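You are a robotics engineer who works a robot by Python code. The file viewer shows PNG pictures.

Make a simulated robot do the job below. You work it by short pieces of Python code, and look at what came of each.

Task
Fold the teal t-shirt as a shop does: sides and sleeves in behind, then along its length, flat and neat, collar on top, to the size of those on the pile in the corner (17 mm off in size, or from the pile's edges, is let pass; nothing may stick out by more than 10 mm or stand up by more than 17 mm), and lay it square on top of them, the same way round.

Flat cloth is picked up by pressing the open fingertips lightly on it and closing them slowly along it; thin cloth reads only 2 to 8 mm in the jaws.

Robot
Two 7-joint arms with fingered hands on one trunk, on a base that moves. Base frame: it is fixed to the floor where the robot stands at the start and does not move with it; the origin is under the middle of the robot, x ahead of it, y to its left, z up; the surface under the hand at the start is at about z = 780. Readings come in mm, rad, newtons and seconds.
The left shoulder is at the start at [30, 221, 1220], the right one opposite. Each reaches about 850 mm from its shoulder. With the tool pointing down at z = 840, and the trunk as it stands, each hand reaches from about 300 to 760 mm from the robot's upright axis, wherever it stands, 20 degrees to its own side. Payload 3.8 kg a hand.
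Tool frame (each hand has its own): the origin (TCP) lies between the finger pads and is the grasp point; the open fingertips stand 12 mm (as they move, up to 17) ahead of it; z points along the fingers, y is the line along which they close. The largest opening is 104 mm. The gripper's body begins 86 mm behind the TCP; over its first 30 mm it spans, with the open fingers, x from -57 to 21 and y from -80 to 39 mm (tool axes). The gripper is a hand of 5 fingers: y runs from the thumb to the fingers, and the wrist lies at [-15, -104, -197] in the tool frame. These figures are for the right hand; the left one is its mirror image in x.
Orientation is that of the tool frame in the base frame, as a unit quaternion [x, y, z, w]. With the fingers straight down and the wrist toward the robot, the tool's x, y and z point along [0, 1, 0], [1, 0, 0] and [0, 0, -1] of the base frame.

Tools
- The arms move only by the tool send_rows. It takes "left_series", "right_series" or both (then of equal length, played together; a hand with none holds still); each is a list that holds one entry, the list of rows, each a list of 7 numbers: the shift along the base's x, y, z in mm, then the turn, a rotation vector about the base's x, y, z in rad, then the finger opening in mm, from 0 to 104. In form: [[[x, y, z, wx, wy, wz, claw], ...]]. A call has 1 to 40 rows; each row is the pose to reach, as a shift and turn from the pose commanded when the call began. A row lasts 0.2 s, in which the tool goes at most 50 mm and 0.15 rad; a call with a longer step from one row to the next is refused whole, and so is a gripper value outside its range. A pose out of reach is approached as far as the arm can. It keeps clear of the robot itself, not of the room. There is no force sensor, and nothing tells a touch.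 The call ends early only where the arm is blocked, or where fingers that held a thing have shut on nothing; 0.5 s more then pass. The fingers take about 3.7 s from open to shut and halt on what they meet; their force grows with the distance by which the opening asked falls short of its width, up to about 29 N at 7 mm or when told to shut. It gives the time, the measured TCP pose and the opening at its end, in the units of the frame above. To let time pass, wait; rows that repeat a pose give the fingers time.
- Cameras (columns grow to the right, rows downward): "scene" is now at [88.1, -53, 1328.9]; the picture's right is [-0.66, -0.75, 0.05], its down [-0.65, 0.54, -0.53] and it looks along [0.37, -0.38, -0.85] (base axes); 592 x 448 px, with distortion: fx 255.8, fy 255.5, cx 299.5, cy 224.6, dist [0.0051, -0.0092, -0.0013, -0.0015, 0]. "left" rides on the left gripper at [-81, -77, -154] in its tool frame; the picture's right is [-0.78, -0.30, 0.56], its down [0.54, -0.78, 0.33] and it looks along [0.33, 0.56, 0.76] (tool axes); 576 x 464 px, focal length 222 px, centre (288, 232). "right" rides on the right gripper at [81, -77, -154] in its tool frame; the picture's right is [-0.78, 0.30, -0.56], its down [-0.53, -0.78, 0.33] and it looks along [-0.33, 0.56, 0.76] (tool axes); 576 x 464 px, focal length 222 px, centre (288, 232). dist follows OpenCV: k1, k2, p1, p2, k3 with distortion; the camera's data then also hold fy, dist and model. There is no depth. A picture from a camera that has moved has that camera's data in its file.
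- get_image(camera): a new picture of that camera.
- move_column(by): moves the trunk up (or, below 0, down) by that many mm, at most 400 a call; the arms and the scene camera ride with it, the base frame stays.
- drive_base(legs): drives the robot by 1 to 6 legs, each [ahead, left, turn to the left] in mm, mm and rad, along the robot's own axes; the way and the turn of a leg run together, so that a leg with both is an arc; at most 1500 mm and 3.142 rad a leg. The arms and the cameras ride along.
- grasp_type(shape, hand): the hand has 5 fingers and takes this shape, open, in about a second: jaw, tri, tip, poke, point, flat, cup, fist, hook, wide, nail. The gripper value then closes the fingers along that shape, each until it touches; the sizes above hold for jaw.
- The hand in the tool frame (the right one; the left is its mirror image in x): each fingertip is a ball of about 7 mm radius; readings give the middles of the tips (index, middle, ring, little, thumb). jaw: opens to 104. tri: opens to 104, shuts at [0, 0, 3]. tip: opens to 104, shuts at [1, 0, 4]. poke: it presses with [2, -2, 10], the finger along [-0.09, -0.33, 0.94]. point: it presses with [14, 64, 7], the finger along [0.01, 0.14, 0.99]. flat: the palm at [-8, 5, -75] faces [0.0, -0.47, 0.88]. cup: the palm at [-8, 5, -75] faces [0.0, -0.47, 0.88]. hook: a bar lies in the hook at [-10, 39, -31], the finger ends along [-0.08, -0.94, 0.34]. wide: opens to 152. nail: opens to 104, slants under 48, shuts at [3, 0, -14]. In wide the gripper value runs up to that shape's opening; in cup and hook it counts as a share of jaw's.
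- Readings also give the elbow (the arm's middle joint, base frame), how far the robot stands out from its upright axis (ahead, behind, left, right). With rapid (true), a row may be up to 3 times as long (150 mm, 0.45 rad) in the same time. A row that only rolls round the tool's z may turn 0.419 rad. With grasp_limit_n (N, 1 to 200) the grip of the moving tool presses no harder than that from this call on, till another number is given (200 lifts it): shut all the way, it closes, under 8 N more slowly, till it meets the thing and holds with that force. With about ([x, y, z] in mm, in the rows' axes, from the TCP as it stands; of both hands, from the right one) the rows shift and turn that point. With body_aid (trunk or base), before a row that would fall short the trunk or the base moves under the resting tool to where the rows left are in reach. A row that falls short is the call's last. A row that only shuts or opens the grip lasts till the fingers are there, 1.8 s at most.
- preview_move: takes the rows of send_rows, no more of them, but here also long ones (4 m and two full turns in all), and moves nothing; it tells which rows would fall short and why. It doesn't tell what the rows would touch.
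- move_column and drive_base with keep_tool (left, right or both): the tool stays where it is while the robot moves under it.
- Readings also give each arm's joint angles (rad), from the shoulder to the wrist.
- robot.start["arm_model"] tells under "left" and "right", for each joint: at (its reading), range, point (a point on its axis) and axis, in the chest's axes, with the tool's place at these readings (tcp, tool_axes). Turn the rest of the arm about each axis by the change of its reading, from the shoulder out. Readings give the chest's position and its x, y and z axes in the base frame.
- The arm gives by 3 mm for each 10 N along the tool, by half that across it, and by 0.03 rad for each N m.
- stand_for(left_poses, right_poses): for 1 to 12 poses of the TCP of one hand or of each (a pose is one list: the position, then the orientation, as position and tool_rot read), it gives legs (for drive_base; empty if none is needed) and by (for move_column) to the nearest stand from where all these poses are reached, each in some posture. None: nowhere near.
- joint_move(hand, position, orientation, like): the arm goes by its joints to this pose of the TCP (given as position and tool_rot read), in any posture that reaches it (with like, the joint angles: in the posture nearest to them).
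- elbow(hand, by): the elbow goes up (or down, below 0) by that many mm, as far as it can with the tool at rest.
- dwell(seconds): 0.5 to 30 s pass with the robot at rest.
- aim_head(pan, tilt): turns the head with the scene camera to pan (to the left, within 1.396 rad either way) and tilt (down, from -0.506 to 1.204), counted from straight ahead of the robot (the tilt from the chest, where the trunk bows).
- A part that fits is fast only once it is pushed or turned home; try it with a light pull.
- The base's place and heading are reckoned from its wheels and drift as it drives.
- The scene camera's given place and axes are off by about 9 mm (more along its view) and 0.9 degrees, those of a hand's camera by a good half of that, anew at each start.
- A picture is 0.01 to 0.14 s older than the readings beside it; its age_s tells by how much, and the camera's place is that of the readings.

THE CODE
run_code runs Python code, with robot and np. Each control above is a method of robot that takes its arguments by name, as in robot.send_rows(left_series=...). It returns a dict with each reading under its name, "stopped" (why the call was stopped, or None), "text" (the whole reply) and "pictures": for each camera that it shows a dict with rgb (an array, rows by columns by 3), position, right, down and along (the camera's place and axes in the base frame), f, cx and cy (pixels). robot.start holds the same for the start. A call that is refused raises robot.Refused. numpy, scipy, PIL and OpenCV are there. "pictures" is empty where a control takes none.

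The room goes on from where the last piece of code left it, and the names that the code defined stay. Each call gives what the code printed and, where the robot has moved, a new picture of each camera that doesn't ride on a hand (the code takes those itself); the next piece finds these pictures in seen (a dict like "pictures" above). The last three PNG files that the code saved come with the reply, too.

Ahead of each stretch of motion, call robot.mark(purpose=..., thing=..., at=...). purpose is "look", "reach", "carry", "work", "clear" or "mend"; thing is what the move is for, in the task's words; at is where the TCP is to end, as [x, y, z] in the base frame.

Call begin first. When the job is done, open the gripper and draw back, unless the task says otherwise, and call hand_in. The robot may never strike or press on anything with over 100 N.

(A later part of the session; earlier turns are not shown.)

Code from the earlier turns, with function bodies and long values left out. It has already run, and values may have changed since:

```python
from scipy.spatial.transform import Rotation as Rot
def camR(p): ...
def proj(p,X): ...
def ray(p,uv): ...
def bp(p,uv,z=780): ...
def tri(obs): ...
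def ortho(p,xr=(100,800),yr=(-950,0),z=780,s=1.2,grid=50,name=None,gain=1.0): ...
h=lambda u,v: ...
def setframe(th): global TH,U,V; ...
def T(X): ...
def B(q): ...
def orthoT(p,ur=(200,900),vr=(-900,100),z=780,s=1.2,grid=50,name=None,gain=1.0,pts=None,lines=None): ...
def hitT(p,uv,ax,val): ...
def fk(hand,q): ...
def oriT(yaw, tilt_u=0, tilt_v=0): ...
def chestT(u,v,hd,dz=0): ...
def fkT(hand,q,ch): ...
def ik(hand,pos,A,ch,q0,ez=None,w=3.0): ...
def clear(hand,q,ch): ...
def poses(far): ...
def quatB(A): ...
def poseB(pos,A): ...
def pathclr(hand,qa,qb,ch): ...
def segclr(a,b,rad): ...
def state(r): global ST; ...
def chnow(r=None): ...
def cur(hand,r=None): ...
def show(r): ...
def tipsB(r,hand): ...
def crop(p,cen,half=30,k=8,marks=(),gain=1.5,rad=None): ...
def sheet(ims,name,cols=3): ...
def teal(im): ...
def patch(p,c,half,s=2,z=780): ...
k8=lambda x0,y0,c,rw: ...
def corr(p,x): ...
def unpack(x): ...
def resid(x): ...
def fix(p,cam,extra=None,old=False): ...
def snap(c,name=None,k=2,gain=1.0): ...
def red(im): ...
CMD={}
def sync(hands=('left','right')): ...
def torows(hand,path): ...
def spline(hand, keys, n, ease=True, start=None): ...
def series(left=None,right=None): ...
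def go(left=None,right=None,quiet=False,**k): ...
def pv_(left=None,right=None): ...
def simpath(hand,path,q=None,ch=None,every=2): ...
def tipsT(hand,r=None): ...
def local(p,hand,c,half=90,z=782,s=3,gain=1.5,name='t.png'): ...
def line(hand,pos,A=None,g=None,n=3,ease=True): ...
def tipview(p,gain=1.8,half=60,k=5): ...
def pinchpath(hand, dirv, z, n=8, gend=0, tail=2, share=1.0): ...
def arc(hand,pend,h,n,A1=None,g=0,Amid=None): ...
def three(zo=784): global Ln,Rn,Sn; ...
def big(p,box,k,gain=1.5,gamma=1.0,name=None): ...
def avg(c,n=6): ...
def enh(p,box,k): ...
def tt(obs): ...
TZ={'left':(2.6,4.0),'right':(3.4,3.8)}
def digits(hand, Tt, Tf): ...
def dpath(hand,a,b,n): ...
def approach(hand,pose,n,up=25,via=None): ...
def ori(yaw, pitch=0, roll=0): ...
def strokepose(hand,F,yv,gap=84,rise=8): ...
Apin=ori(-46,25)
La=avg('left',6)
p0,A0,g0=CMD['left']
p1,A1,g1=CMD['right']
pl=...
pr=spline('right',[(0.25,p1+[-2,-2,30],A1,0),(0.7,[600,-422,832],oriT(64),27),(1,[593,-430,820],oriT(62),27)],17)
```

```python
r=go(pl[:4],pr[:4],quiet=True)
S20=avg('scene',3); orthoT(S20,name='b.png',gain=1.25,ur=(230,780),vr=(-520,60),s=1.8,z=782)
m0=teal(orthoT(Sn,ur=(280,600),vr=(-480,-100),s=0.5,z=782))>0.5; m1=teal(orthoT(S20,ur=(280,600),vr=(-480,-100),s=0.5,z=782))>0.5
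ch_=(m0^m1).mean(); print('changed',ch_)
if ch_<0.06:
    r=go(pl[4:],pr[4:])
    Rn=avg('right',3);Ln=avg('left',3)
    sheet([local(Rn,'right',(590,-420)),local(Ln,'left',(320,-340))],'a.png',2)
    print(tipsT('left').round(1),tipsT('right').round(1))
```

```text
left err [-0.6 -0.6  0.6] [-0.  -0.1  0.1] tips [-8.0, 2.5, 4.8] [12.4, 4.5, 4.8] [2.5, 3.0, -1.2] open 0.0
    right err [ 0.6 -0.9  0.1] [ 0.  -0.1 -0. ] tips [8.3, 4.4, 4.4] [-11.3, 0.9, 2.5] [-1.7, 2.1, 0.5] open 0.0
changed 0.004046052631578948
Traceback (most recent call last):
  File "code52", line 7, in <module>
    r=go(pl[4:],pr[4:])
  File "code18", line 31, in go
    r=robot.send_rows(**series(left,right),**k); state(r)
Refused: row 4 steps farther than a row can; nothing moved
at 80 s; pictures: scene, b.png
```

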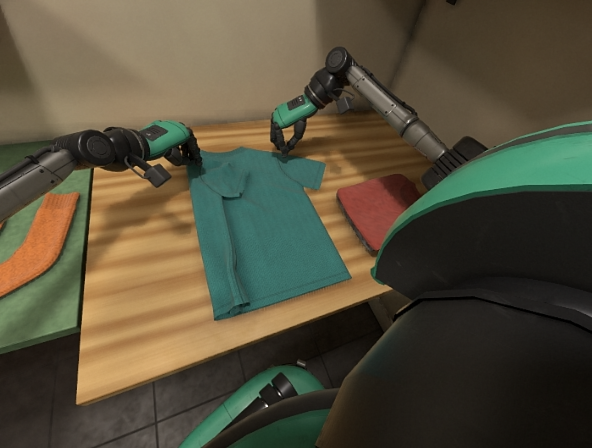

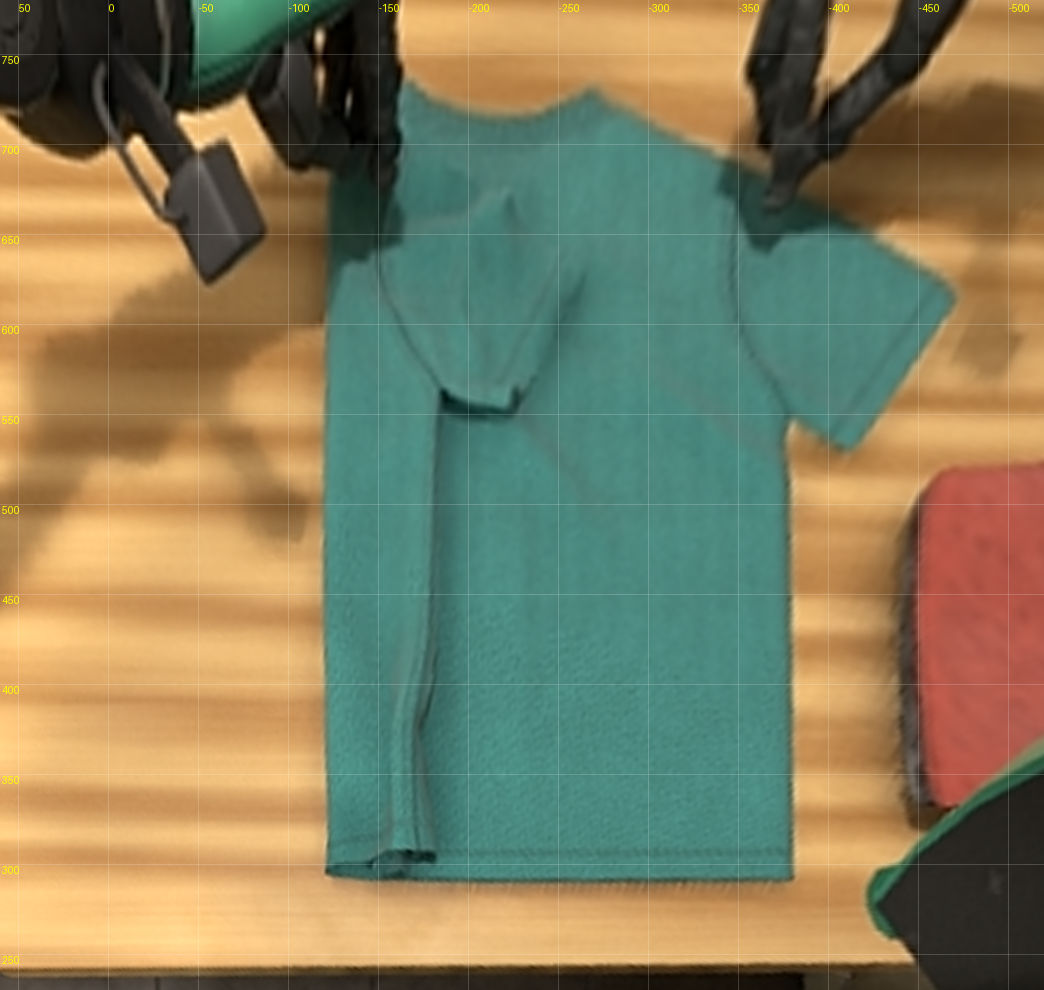

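```python
def maxstep(hand,path):
    p,A,_=CMD[hand]; m=a=0
    for q,Aq,g in path:
        m=max(m,np.linalg.norm(q-p)); a=max(a,Rot.from_matrix(Aq@A.T).magnitude()); p,A=q,Aq
    return round(m,1),round(a,3)
pl=spline('left',[(0.55,[385,-205,858],ori(-74,8),18),(0.85,[318,-335,838],oriT(-88),27),(1,[304,-357,820],oriT(-90),27)],15)
pr=spline('right',[(0.65,[600,-422,832],oriT(64),27),(1,[593,-430,820],oriT(62),27)],15)
print(maxstep('left',pl),maxstep('right',pr))
r=go(pl[:8],pr[:8],quiet=True)
La=avg('left',5); big(La,(0,0,576,464),2,1.5,name='b.png')
c=proj(La,B(np.array([315,-160,790.]))); print(c); enh(La,(int(c[0])-75,int(c[1])-60,int(c[0])+75,min(464,int(c[1])+60)),8).save('c.png')
r=go(pl[8:],pr[8:])
Rn=avg('right',3);Ln=avg('left',3)
sheet([local(Rn,'right',(590,-420)),local(Ln,'left',(320,-340))],'a.png',2)
print(tipsT('left').round(1),tipsT('right').round(1))
```

```text
(np.float64(46.2), 0.083) (np.float64(10.0), 0.036)
    left err [-0.7 -0.5  1.1] [-0.1 -0.   0.1] tips [-5.6, 16.2, 4.7] [11.0, 16.8, 4.6] [0.1, -17.8, 3.4] open 15.8
    right err [ 0.3 -0.7  0.8] [-0.1  0.   0. ] tips [6.4, 18.4, 4.2] [-10.8, 17.8, 3.8] [0.3, -19.2, 3.8] open 20.2
[414.9915143  337.05654537]
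t 84.8 stopped None base [-48.2, -132.2, 0.002] chest [-26.0, -131.6, 1119.9]
  left [ 303.7 -357.9  820.5] y [ 0. -1.  0.] z [ 0. -0. -1.] open 25.9 elbow [ 257.   70. 1013.] q [ 1.38 -0.29 -1.61  1.53  1.28 -0.98 -0.12]
  right [ 593.4 -430.8  820.1] y [ 0.46  0.89 -0.  ] z [-0. -0. -1.] open 24.3 elbow [ 236. -593. 1047.] q [-0.17  1.34  0.29  1.57  1.86 -1.08 -0.95]
    left err [-0.3 -0.9  0.5] [-0.1 -0.1  0.1] tips [-6.5, 19.2, 3.6] [10.8, 19.7, 3.8] [1.3, -20.9, 3.2] open 25.9
    right err [ 0.4 -0.8  0.1] [-0.1  0.   0.4] tips [6.0, 19.5, 3.7] [-11.5, 21.4, 4.0] [0.0, -21.9, 3.2] open 24.3
[[ 297.3 -377.1  816.9]
 [ 314.6 -377.6  816.8]
 [ 331.4 -379.1  819.5]
 [ 346.  -380.   832.6]
 [ 305.  -337.   817.3]] [[ 597.2 -410.8  816.4]
 [ 613.6 -417.2  816.1]
 [ 628.1 -424.9  819.5]
 [ 641.8 -430.9  832.8]
 [ 583.3 -450.2  816.9]]
at 85 s; pictures: scene, b.png, c.png, a.png
```

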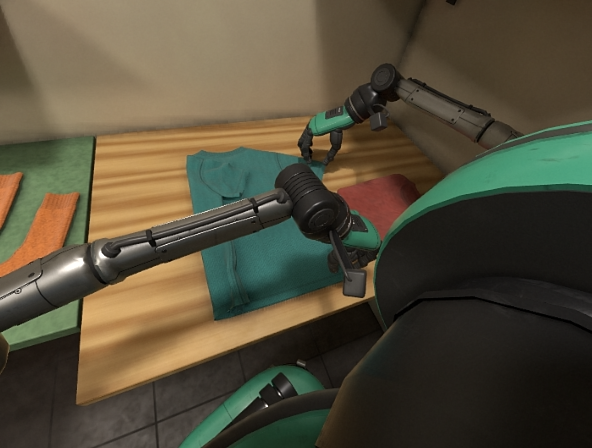

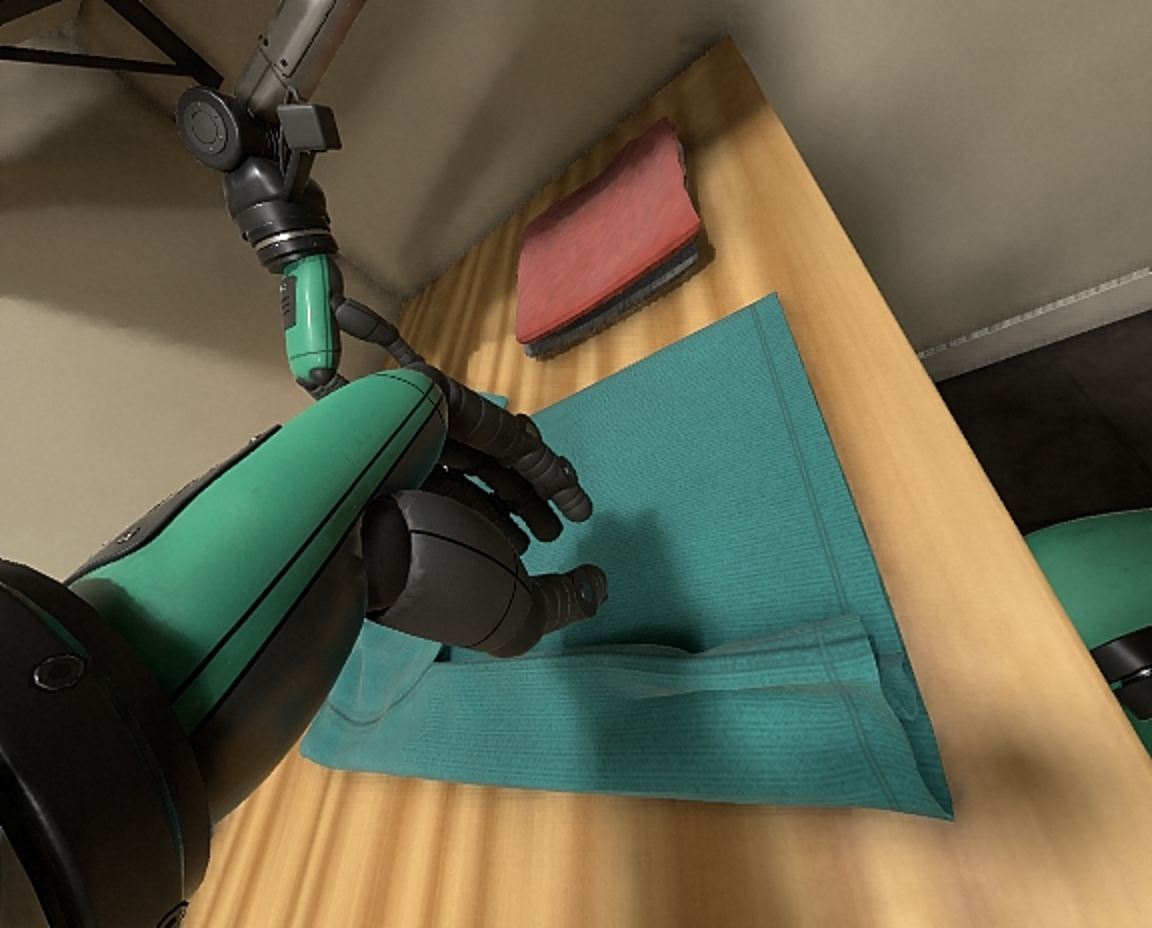

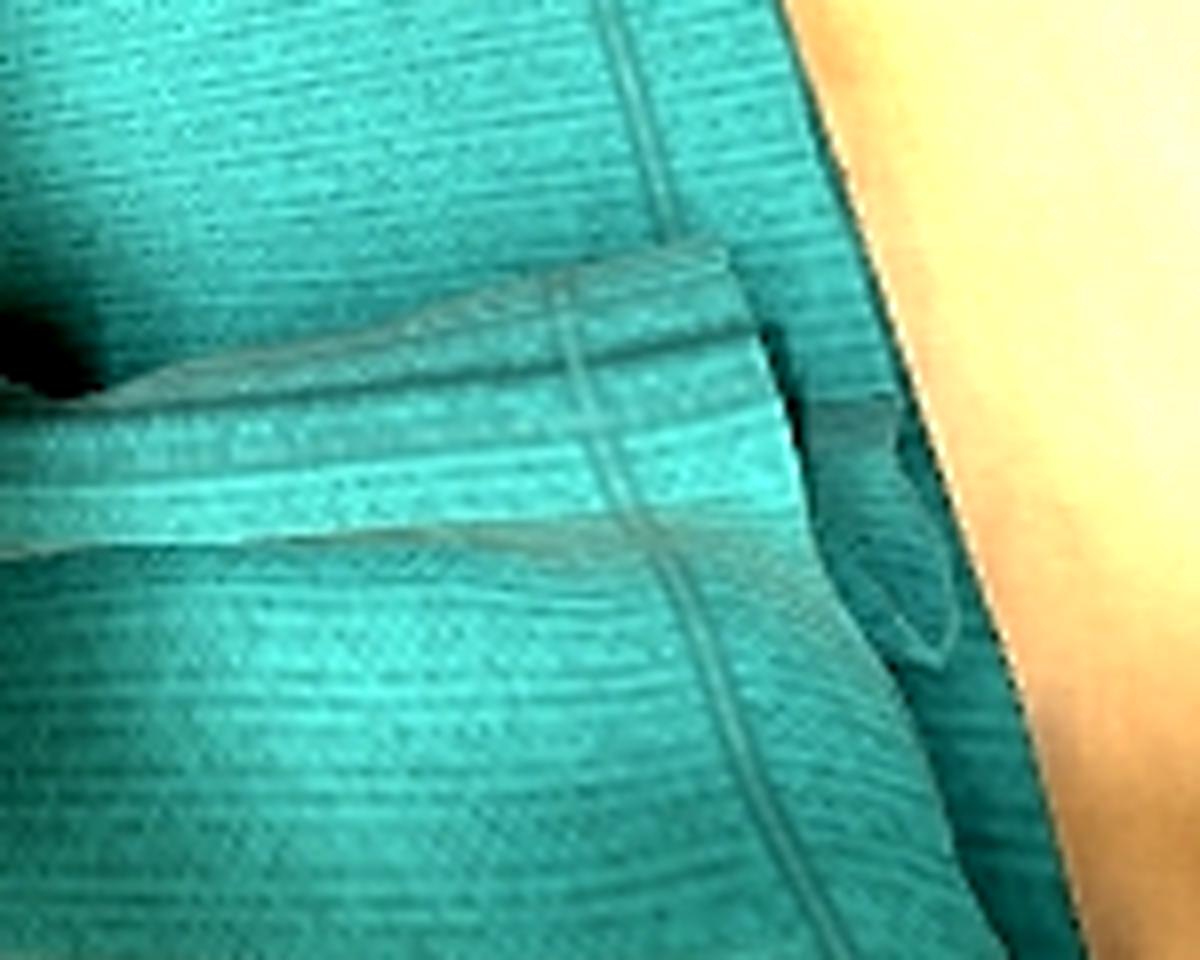

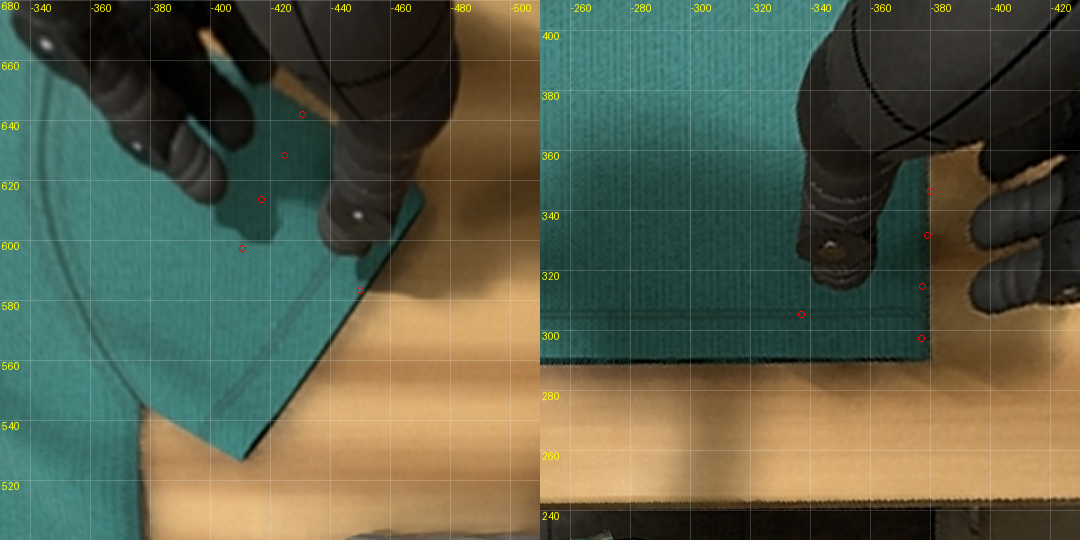

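```python
yR=np.array([np.cos(np.radians(62)),np.sin(np.radians(62)),0])
tR=np.array([584.7,-447.3,784.3]); fR=tR+41.3*yR+[0,0,-0.2]
tL=np.array([304,-334.5,783.6]); fL=np.array([304,-375.8,784.5])
def down(hand,pose,n=5):
    p,A,g=pose; p0,A0,g0=CMD[hand]
    return spline(hand,[(0.7,p+[0,0,7],A,g0),(1,p,A,g0)],n,ease=False)
r=go(down('left',digits('left',tL,fL)),down('right',digits('right',tR,fR)),quiet=True)
print(tipsT('left').round(1),tipsT('right').round(1))
Rn=snap('right');Ln=snap('left'); sheet([tipview(Rn),tipview(Ln)],'a.png',2)
```

```text
left err [-0.9 -0.9  4.2] [-0.  -0.2  0.1] tips [-6.5, 19.2, 3.6] [10.8, 19.7, 3.8] [1.3, -20.9, 3.2] open 27.8
    right err [0.3 0.1 5.3] [-0.  -0.1 -0.2] tips [6.0, 19.5, 3.7] [-11.4, 20.4, 4.9] [0.1, -22.2, 2.4] open 25.9
[[ 296.6 -375.3  789. ]
 [ 313.9 -375.8  788.9]
 [ 330.7 -377.1  791.7]
 [ 345.4 -377.3  804.9]
 [ 304.4 -335.2  787.1]] [[ 598.6 -408.9  789.5]
 [ 614.4 -416.4  788.3]
 [ 629.4 -423.4  792.7]
 [ 643.  -429.5  806. ]
 [ 584.1 -448.5  790.6]]
at 86 s; pictures: scene, a.png
```

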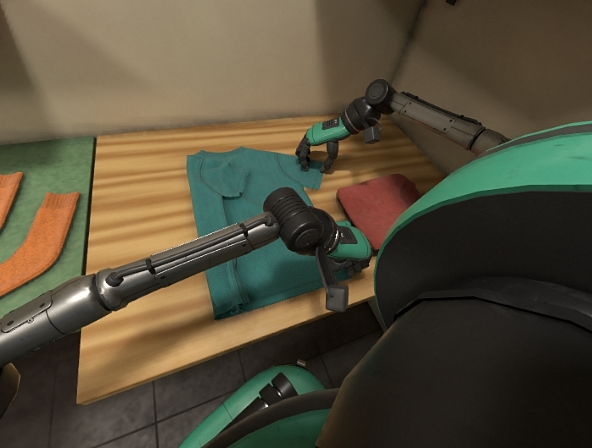

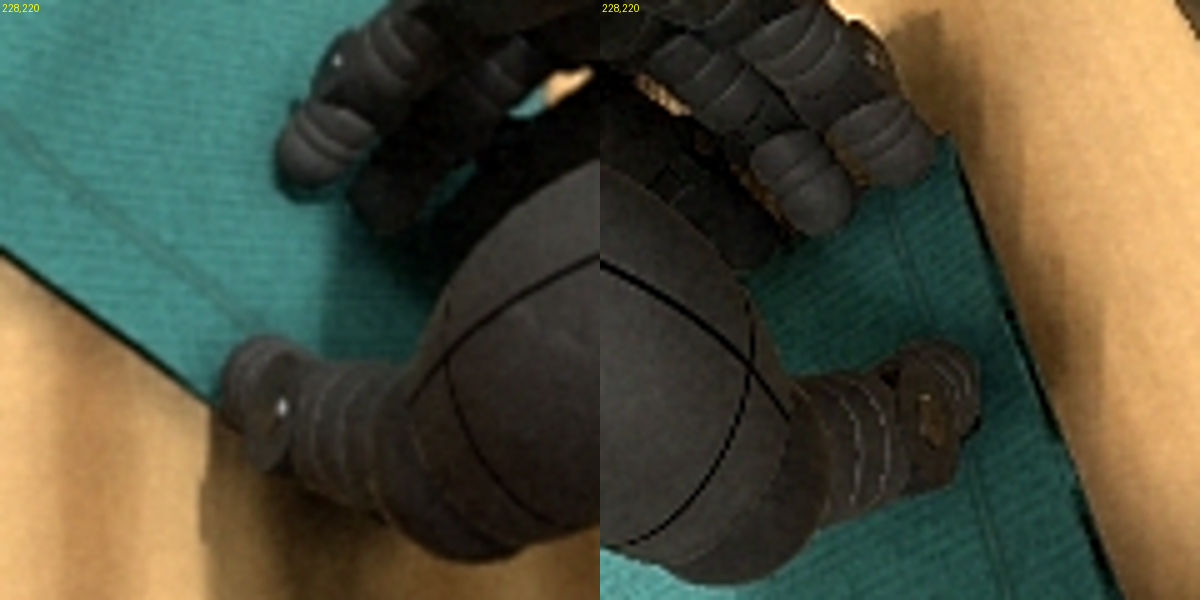

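```python
def pinch2(hand,inner,rock,dz=0,n=9,nrock=4,gmin=5,tail=2):
    # inner: 'thumb' or 'fingers' stays put; rock (deg) lowers the outer digit
    p0,A0,g0=CMD[hand]; zt,zf=TZ[hand]; s=-1 if inner=='thumb' else 1
    tip=lambda g:np.array([0,s*(g/2+7.15),zt if s<0 else zf])
    X=p0+A0@tip(g0)+[0,0,dz]; out=[]
    for i in range(1,n+1):
        g=g0*(1-i/n); a=np.radians(rock)*min(1,i/nrock)
        A=A0@Rot.from_euler('x',-s*a).as_matrix()
        out.append((X-A@tip(max(g,gmin) if s>0 else g-4*(i/n)**3),A,g))
    return out+[out[-1]]*tail
pl=pinch2('left','thumb',3.6,dz=0.5); pr=pinch2('right','fingers',4.2,dz=1.3)
for nm,pa in (('left',pl),('right',pr)):
    for p,A,g in pa[:9:2]:
        print(nm,round(g,1),(p+A@[0,-(g/2+7.15),TZ[nm][0]]).round(1),(p+A@[0,(g/2+7.15),TZ[nm][1]]).round(1))
```

```text
left 24.0 [ 304.  -334.5  784.1] [ 304.  -372.8  784.2]
left 18.0 [ 304.  -334.4  784.1] [ 304.  -366.7  783. ]
left 12.0 [ 304.  -334.2  784.1] [ 304.  -360.5  782.5]
left 6.0 [ 304.  -333.6  784.1] [ 304.  -353.9  782.6]
left 0.0 [ 304.  -332.5  784.1] [ 304.  -346.8  782.6]
right 24.0 [ 586.1 -444.6  784.9] [ 604.1 -410.8  785.4]
right 18.0 [ 588.9 -439.3  783.9] [ 604.1 -410.8  785.4]
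right 12.0 [ 591.8 -434.   783.7] [ 604.1 -410.8  785.4]
right 6.0 [ 594.6 -428.7  784.2] [ 604.1 -410.8  785.4]
right 0.0 [ 596.2 -425.6  784.5] [ 602.9 -413.   785.2]
at 86 s; pictures: none, as the robot has not moved
```

```python
robot.mark(purpose='work',thing='teal t-shirt, fold right side and sleeve in',at=B(np.array([590,-185,812.])).tolist())
r=go(pl,pr,quiet=True,grasp_limit_n=10)
print(tipsT('left').round(1),tipsT('right').round(1))
Rn=snap('right');Ln=snap('left'); sheet([tipview(Rn,half=75,k=5),tipview(Ln,half=75,k=5)],'a.png',2)
```

```text
left err [-1.1 -2.   3.5] [-0.7  0.1 -0. ] tips [-5.3, 8.9, 3.1] [10.4, 7.7, 2.9] [-1.2, -5.1, 1.0] open 7.9
    right err [-0.1 -0.8  2.3] [ 0.  -0.   0.1] tips [5.2, 10.7, 2.8] [-11.1, 10.8, 1.8] [1.0, -4.7, 0.5] open 13.2
[[ 297.6 -350.6  787.1]
 [ 313.3 -349.4  787.3]
 [ 330.8 -347.4  789.3]
 [ 345.7 -348.8  802.3]
 [ 301.7 -336.6  789.2]] [[ 599.8 -408.3  788.8]
 [ 614.2 -415.9  789.8]
 [ 628.7 -425.9  792.1]
 [ 641.9 -431.9  803.9]
 [ 596.3 -424.   789.8]]
at 89 s; pictures: scene, a.png
```

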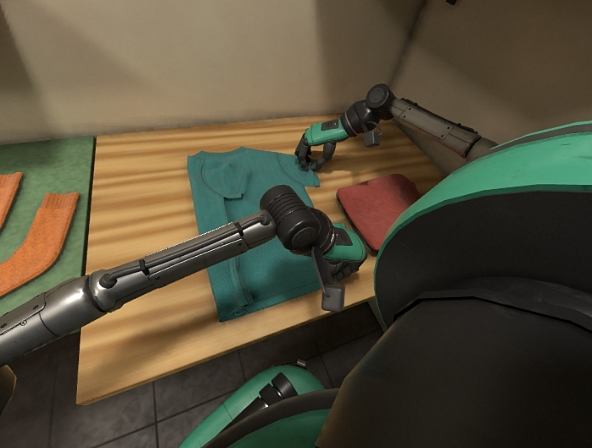

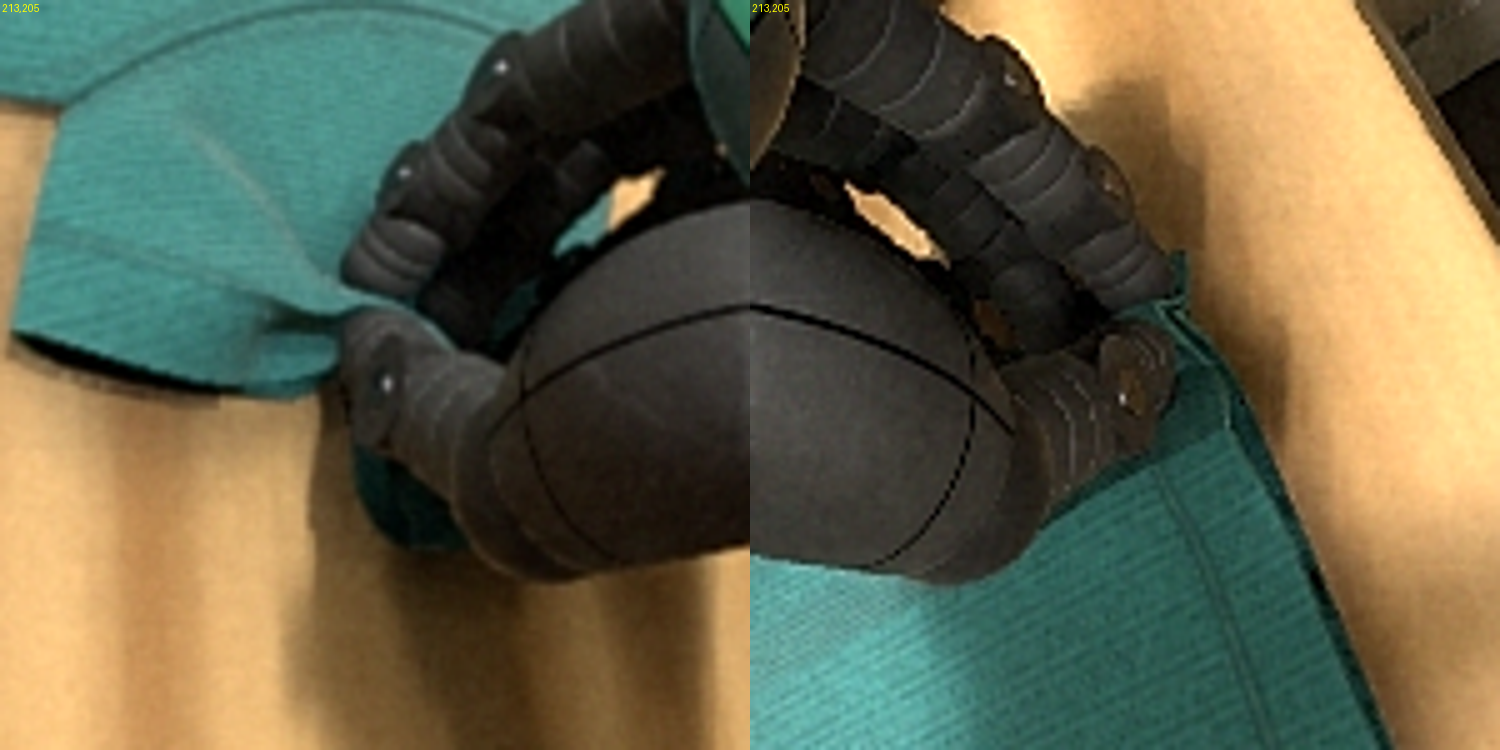

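```python
Sn=avg('scene',3); orthoT(Sn,name='c.png',gain=1.25,ur=(230,780),vr=(-520,60),s=1.8,z=782)
print(cur('left')[0],cur('right')[0])
AL=oriT(-90,-22); AR=oriT(112,-22)
pl=arc('left',[304,-270,810],26,13,AL); pr=arc('right',[596,-198,816],85,13,AR)
print(maxstep('left',pl),maxstep('right',pr)); pv_(pl,pr); simpath('left',pl,every=4); simpath('right',pr,every=4)
```

```text
[ 302.93637664 -341.696476    790.2       ] [ 599.31917115 -420.37232436  790.7       ]
(np.float64(8.6), 0.03) (np.float64(24.8), 0.076)
every row is in reach
left fingertips at the last pose, as now bent (base frame): [[185.0, -366.0, 811.0], [200.0, -370.0, 810.0], [217.0, -373.0, 812.0], [233.0, -375.0, 824.0], [193.0, -354.0, 807.0]]
right fingertips at the last pose, as now bent (base frame): [[486.0, -382.0, 810.0], [502.0, -380.0, 809.0], [520.0, -382.0, 809.0], [536.0, -376.0, 818.0], [492.0, -394.0, 818.0]]
3 [ 1.24 -0.09 -1.55  1.69  1.22 -0.95 -0.21] 0.0 elbow [237. 122. 973.] wrist [ 319. -196.  998.] clr 272
7 [ 1.2   0.07 -1.51  1.82  1.27 -0.87 -0.3 ] 0.0 elbow [220. 166. 960.] wrist [ 319. -147.  994.] clr 295
11 [ 1.12  0.2  -1.49  1.87  1.35 -0.76 -0.47] 0.0 elbow [193. 197. 941.] wrist [ 319. -106.  964.] clr 323
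3 [ 0.53  1.23 -0.21  1.57  1.72 -1.38 -0.94] 0.0 elbow [ 284. -562. 1026.] wrist [ 594. -457. 1069.] clr 85
7 [ 0.97  0.94 -0.49  1.51  1.49 -1.69 -0.91] 0.0 elbow [ 350. -490. 1002.] wrist [ 624. -335. 1100.] clr 94
11 [ 1.12  0.69 -0.72  1.32  1.33 -1.78 -1.07] 0.0 elbow [ 383. -417.  990.] wrist [ 645. -227. 1052.] clr 104
at 89 s; pictures: scene, c.png
```

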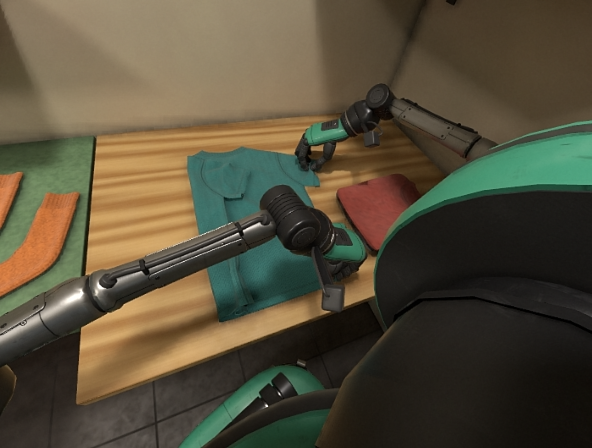

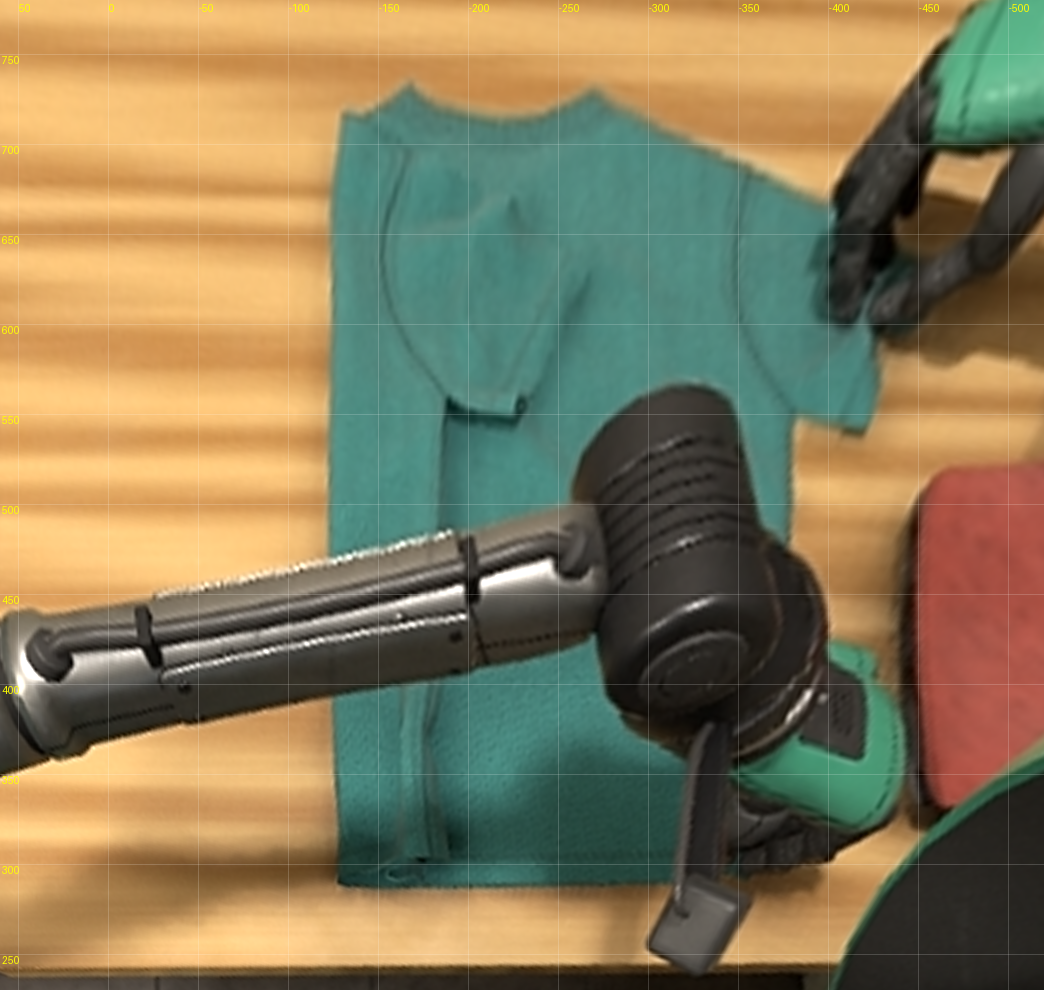

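```python
pl=arc('left',[304,-265,810],30,14,AL); pr=arc('right',[600,-203,816],82,14,AR)
r=go(pl,pr,quiet=True)
three(); print(tipsT('left').round(1),tipsT('right').round(1))
```

```text
left err [ 0.2 -0.8  0.7] [-0.1  0.1  0. ] tips [-5.4, 8.5, 4.1] [11.0, 7.8, 2.8] [0.5, -5.3, 1.5] open 3.9
    right err [-0.  -0.2  0.7] [ 0.3 -0.   0.1] tips [5.2, 10.7, 2.8] [-11.1, 10.8, 1.8] [1.0, -4.7, 0.5] open 12.6
[[ 298.8 -275.2  810.1]
 [ 315.2 -274.1  811. ]
 [ 332.4 -269.3  810.8]
 [ 347.1 -265.5  823.8]
 [ 304.6 -261.5  807.3]] [[ 591.1 -196.8  811.1]
 [ 606.2 -190.6  809.8]
 [ 623.2 -186.7  810. ]
 [ 636.2 -174.7  819.4]
 [ 600.8 -207.7  818. ]]
at 92 s; pictures: scene, a.png, c.png
```

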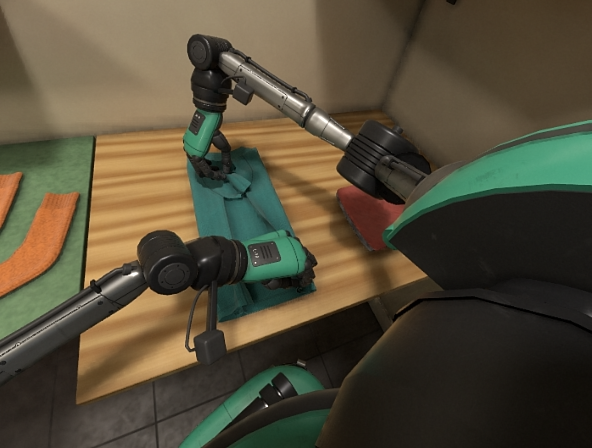

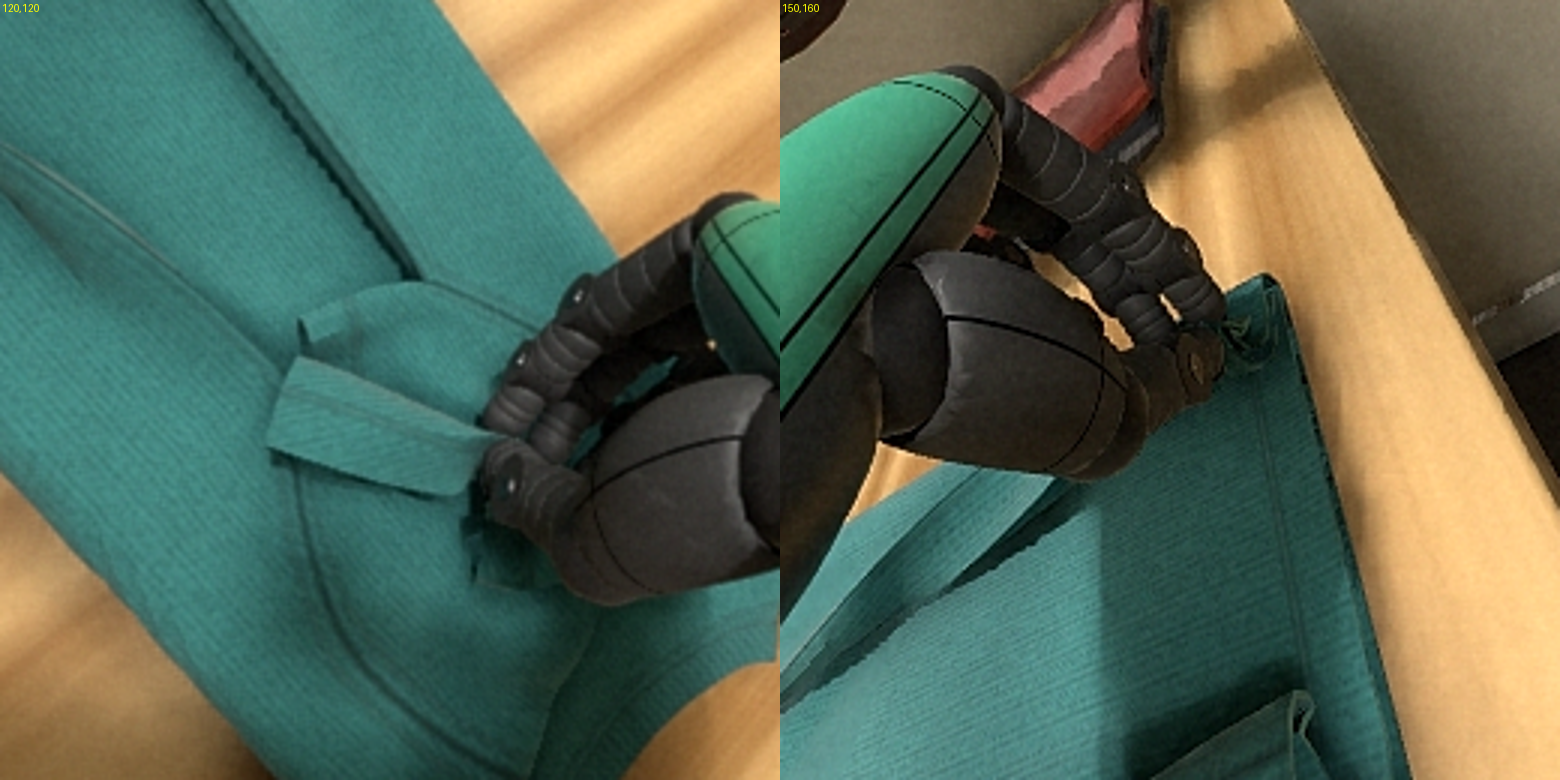

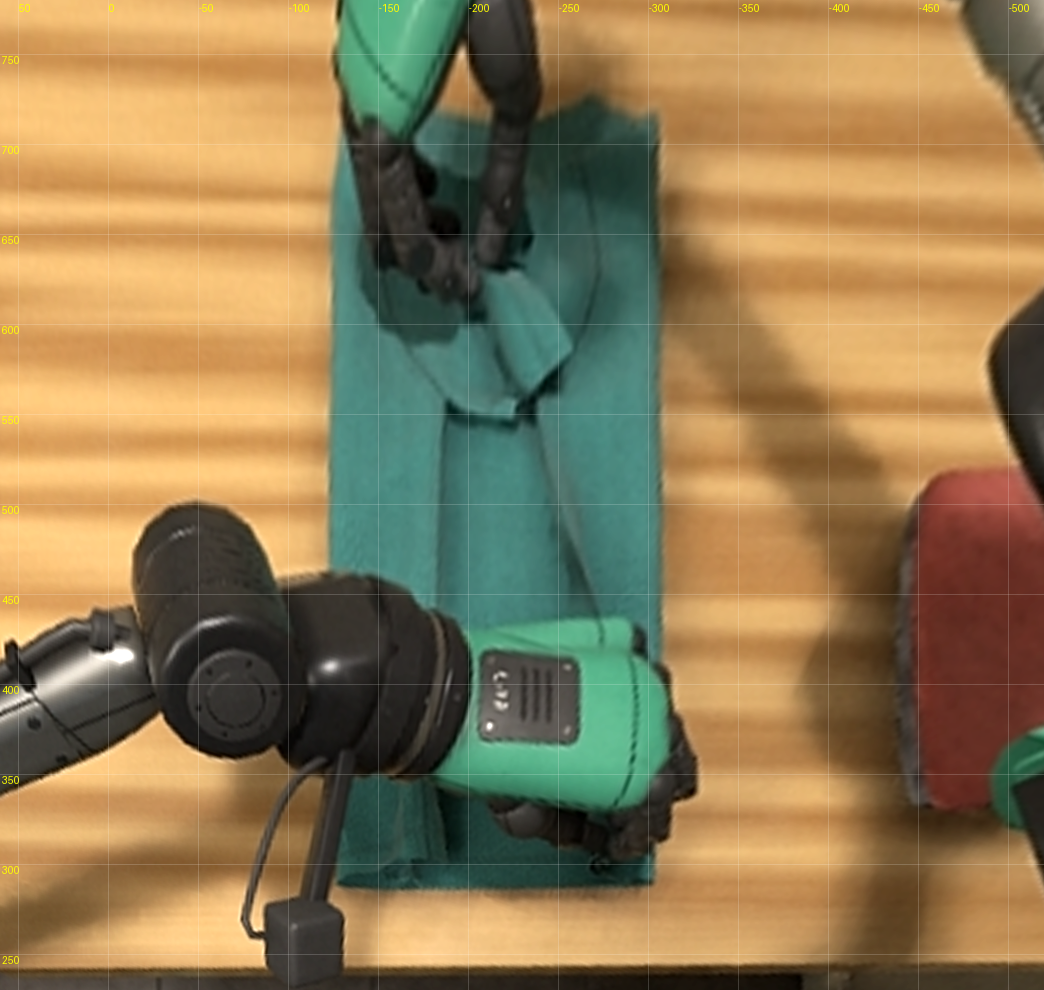

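```python
p0,A0,g0=CMD['left']; p1,A1,g1=CMD['right']
dR=np.array([np.cos(np.radians(112)),np.sin(np.radians(112)),0])
pl=spline('left',[(1,p0+[0,17,8],oriT(-90,-18),30)],7,ease=False)
pr=spline('right',[(1,p1+dR*17+[0,0,5],oriT(112,-18),34)],7,ease=False)
pl=[(p,A,max(g,12)) for p,A,g in pl]; pr=[(p,A,max(g,16)) for p,A,g in pr]
r=go(pl,pr,quiet=True)
three(); print(tipsT('left').round(1),tipsT('right').round(1))
```

```text
left err [ 0.4 -0.1  0.4] [-0.2 -0.   0.1] tips [-6.1, 21.8, 4.3] [11.5, 22.2, 3.9] [0.1, -22.9, 2.3] open 29.2
    right err [ 0.2 -0.   0.3] [-0.1 -0.  -0. ] tips [6.2, 23.5, 4.6] [-11.6, 24.4, 4.6] [0.6, -24.1, 2.6] open 31.6
[[ 298.4 -270.2  821.1]
 [ 316.  -270.4  821.6]
 [ 332.8 -269.9  824.2]
 [ 347.4 -267.4  837.5]
 [ 304.5 -227.1  809.1]] [[ 579.3 -170.2  810.9]
 [ 595.5 -163.1  808.5]
 [ 611.4 -155.7  810.9]
 [ 624.1 -144.6  819.8]
 [ 602.3 -209.5  825.9]]
at 94 s; pictures: scene, a.png, c.png
```

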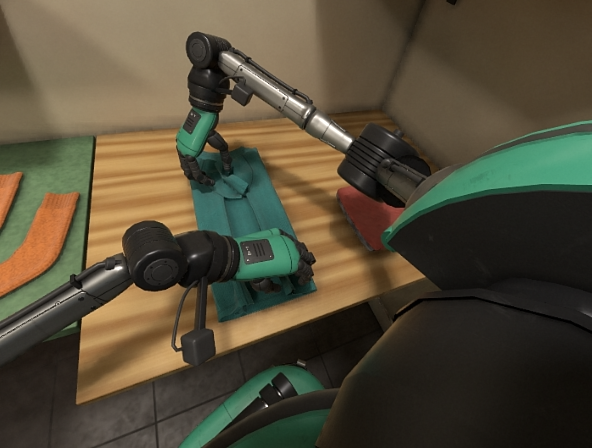

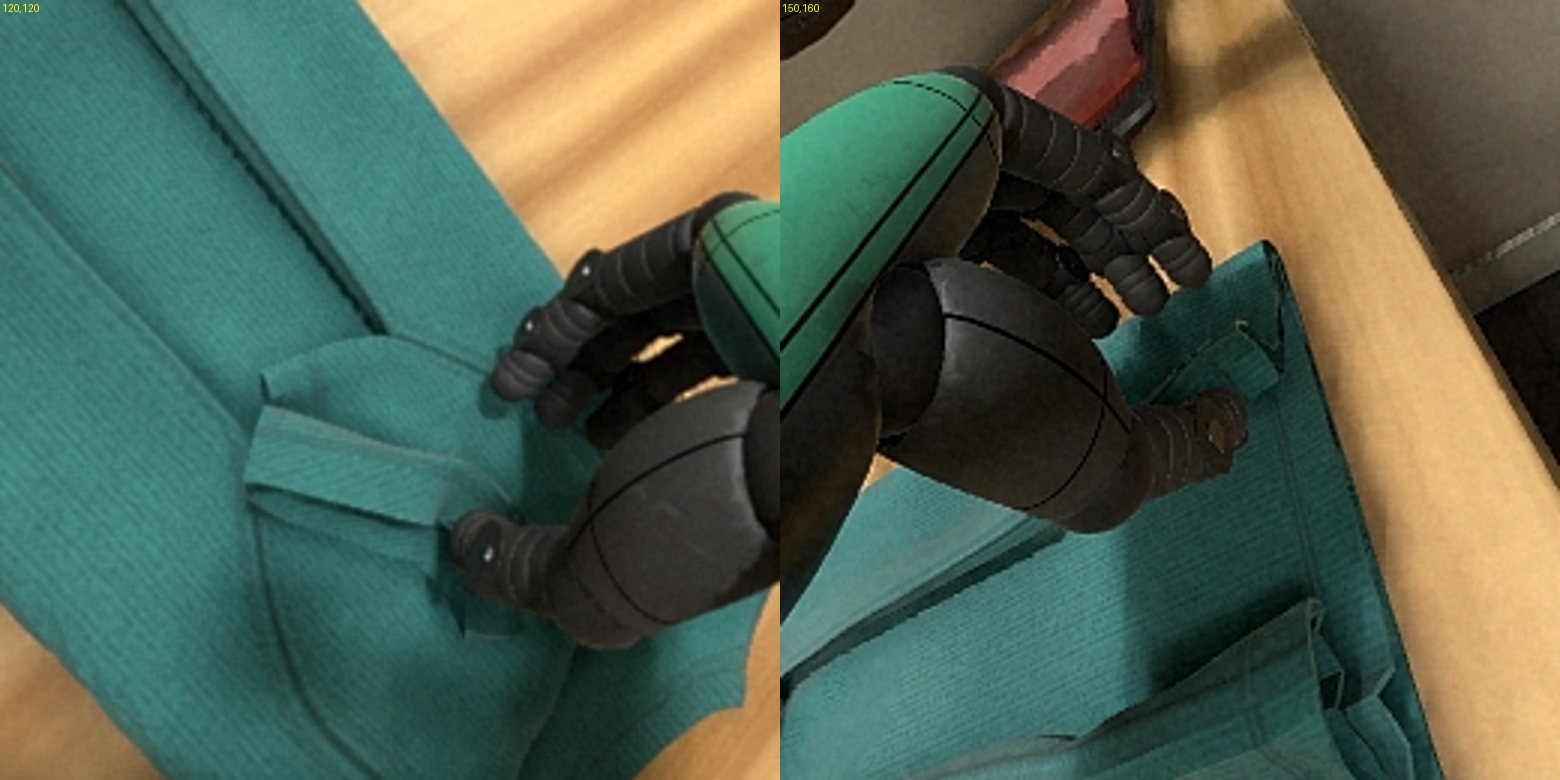

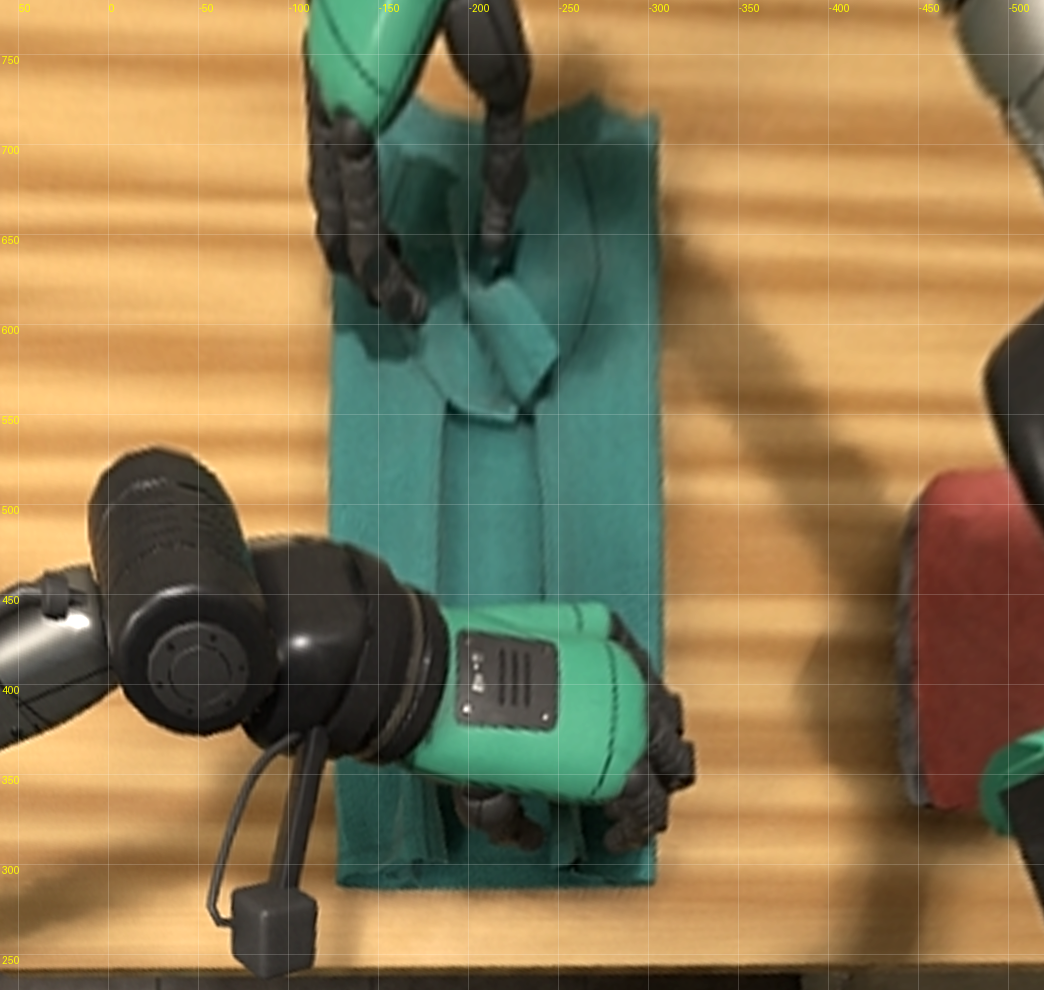

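```python
Ra=avg('right',5);La=avg('left',5);Sa=avg('scene',5)
enh(Ra,(180,220,330,350),8).save('a.png'); enh(La,(230,220,380,430),5).save('b.png'); enh(Sa,(195,145,275,215),13).save('c.png')
```

```text
at 94 s; pictures: a.png, b.png, c.png
```

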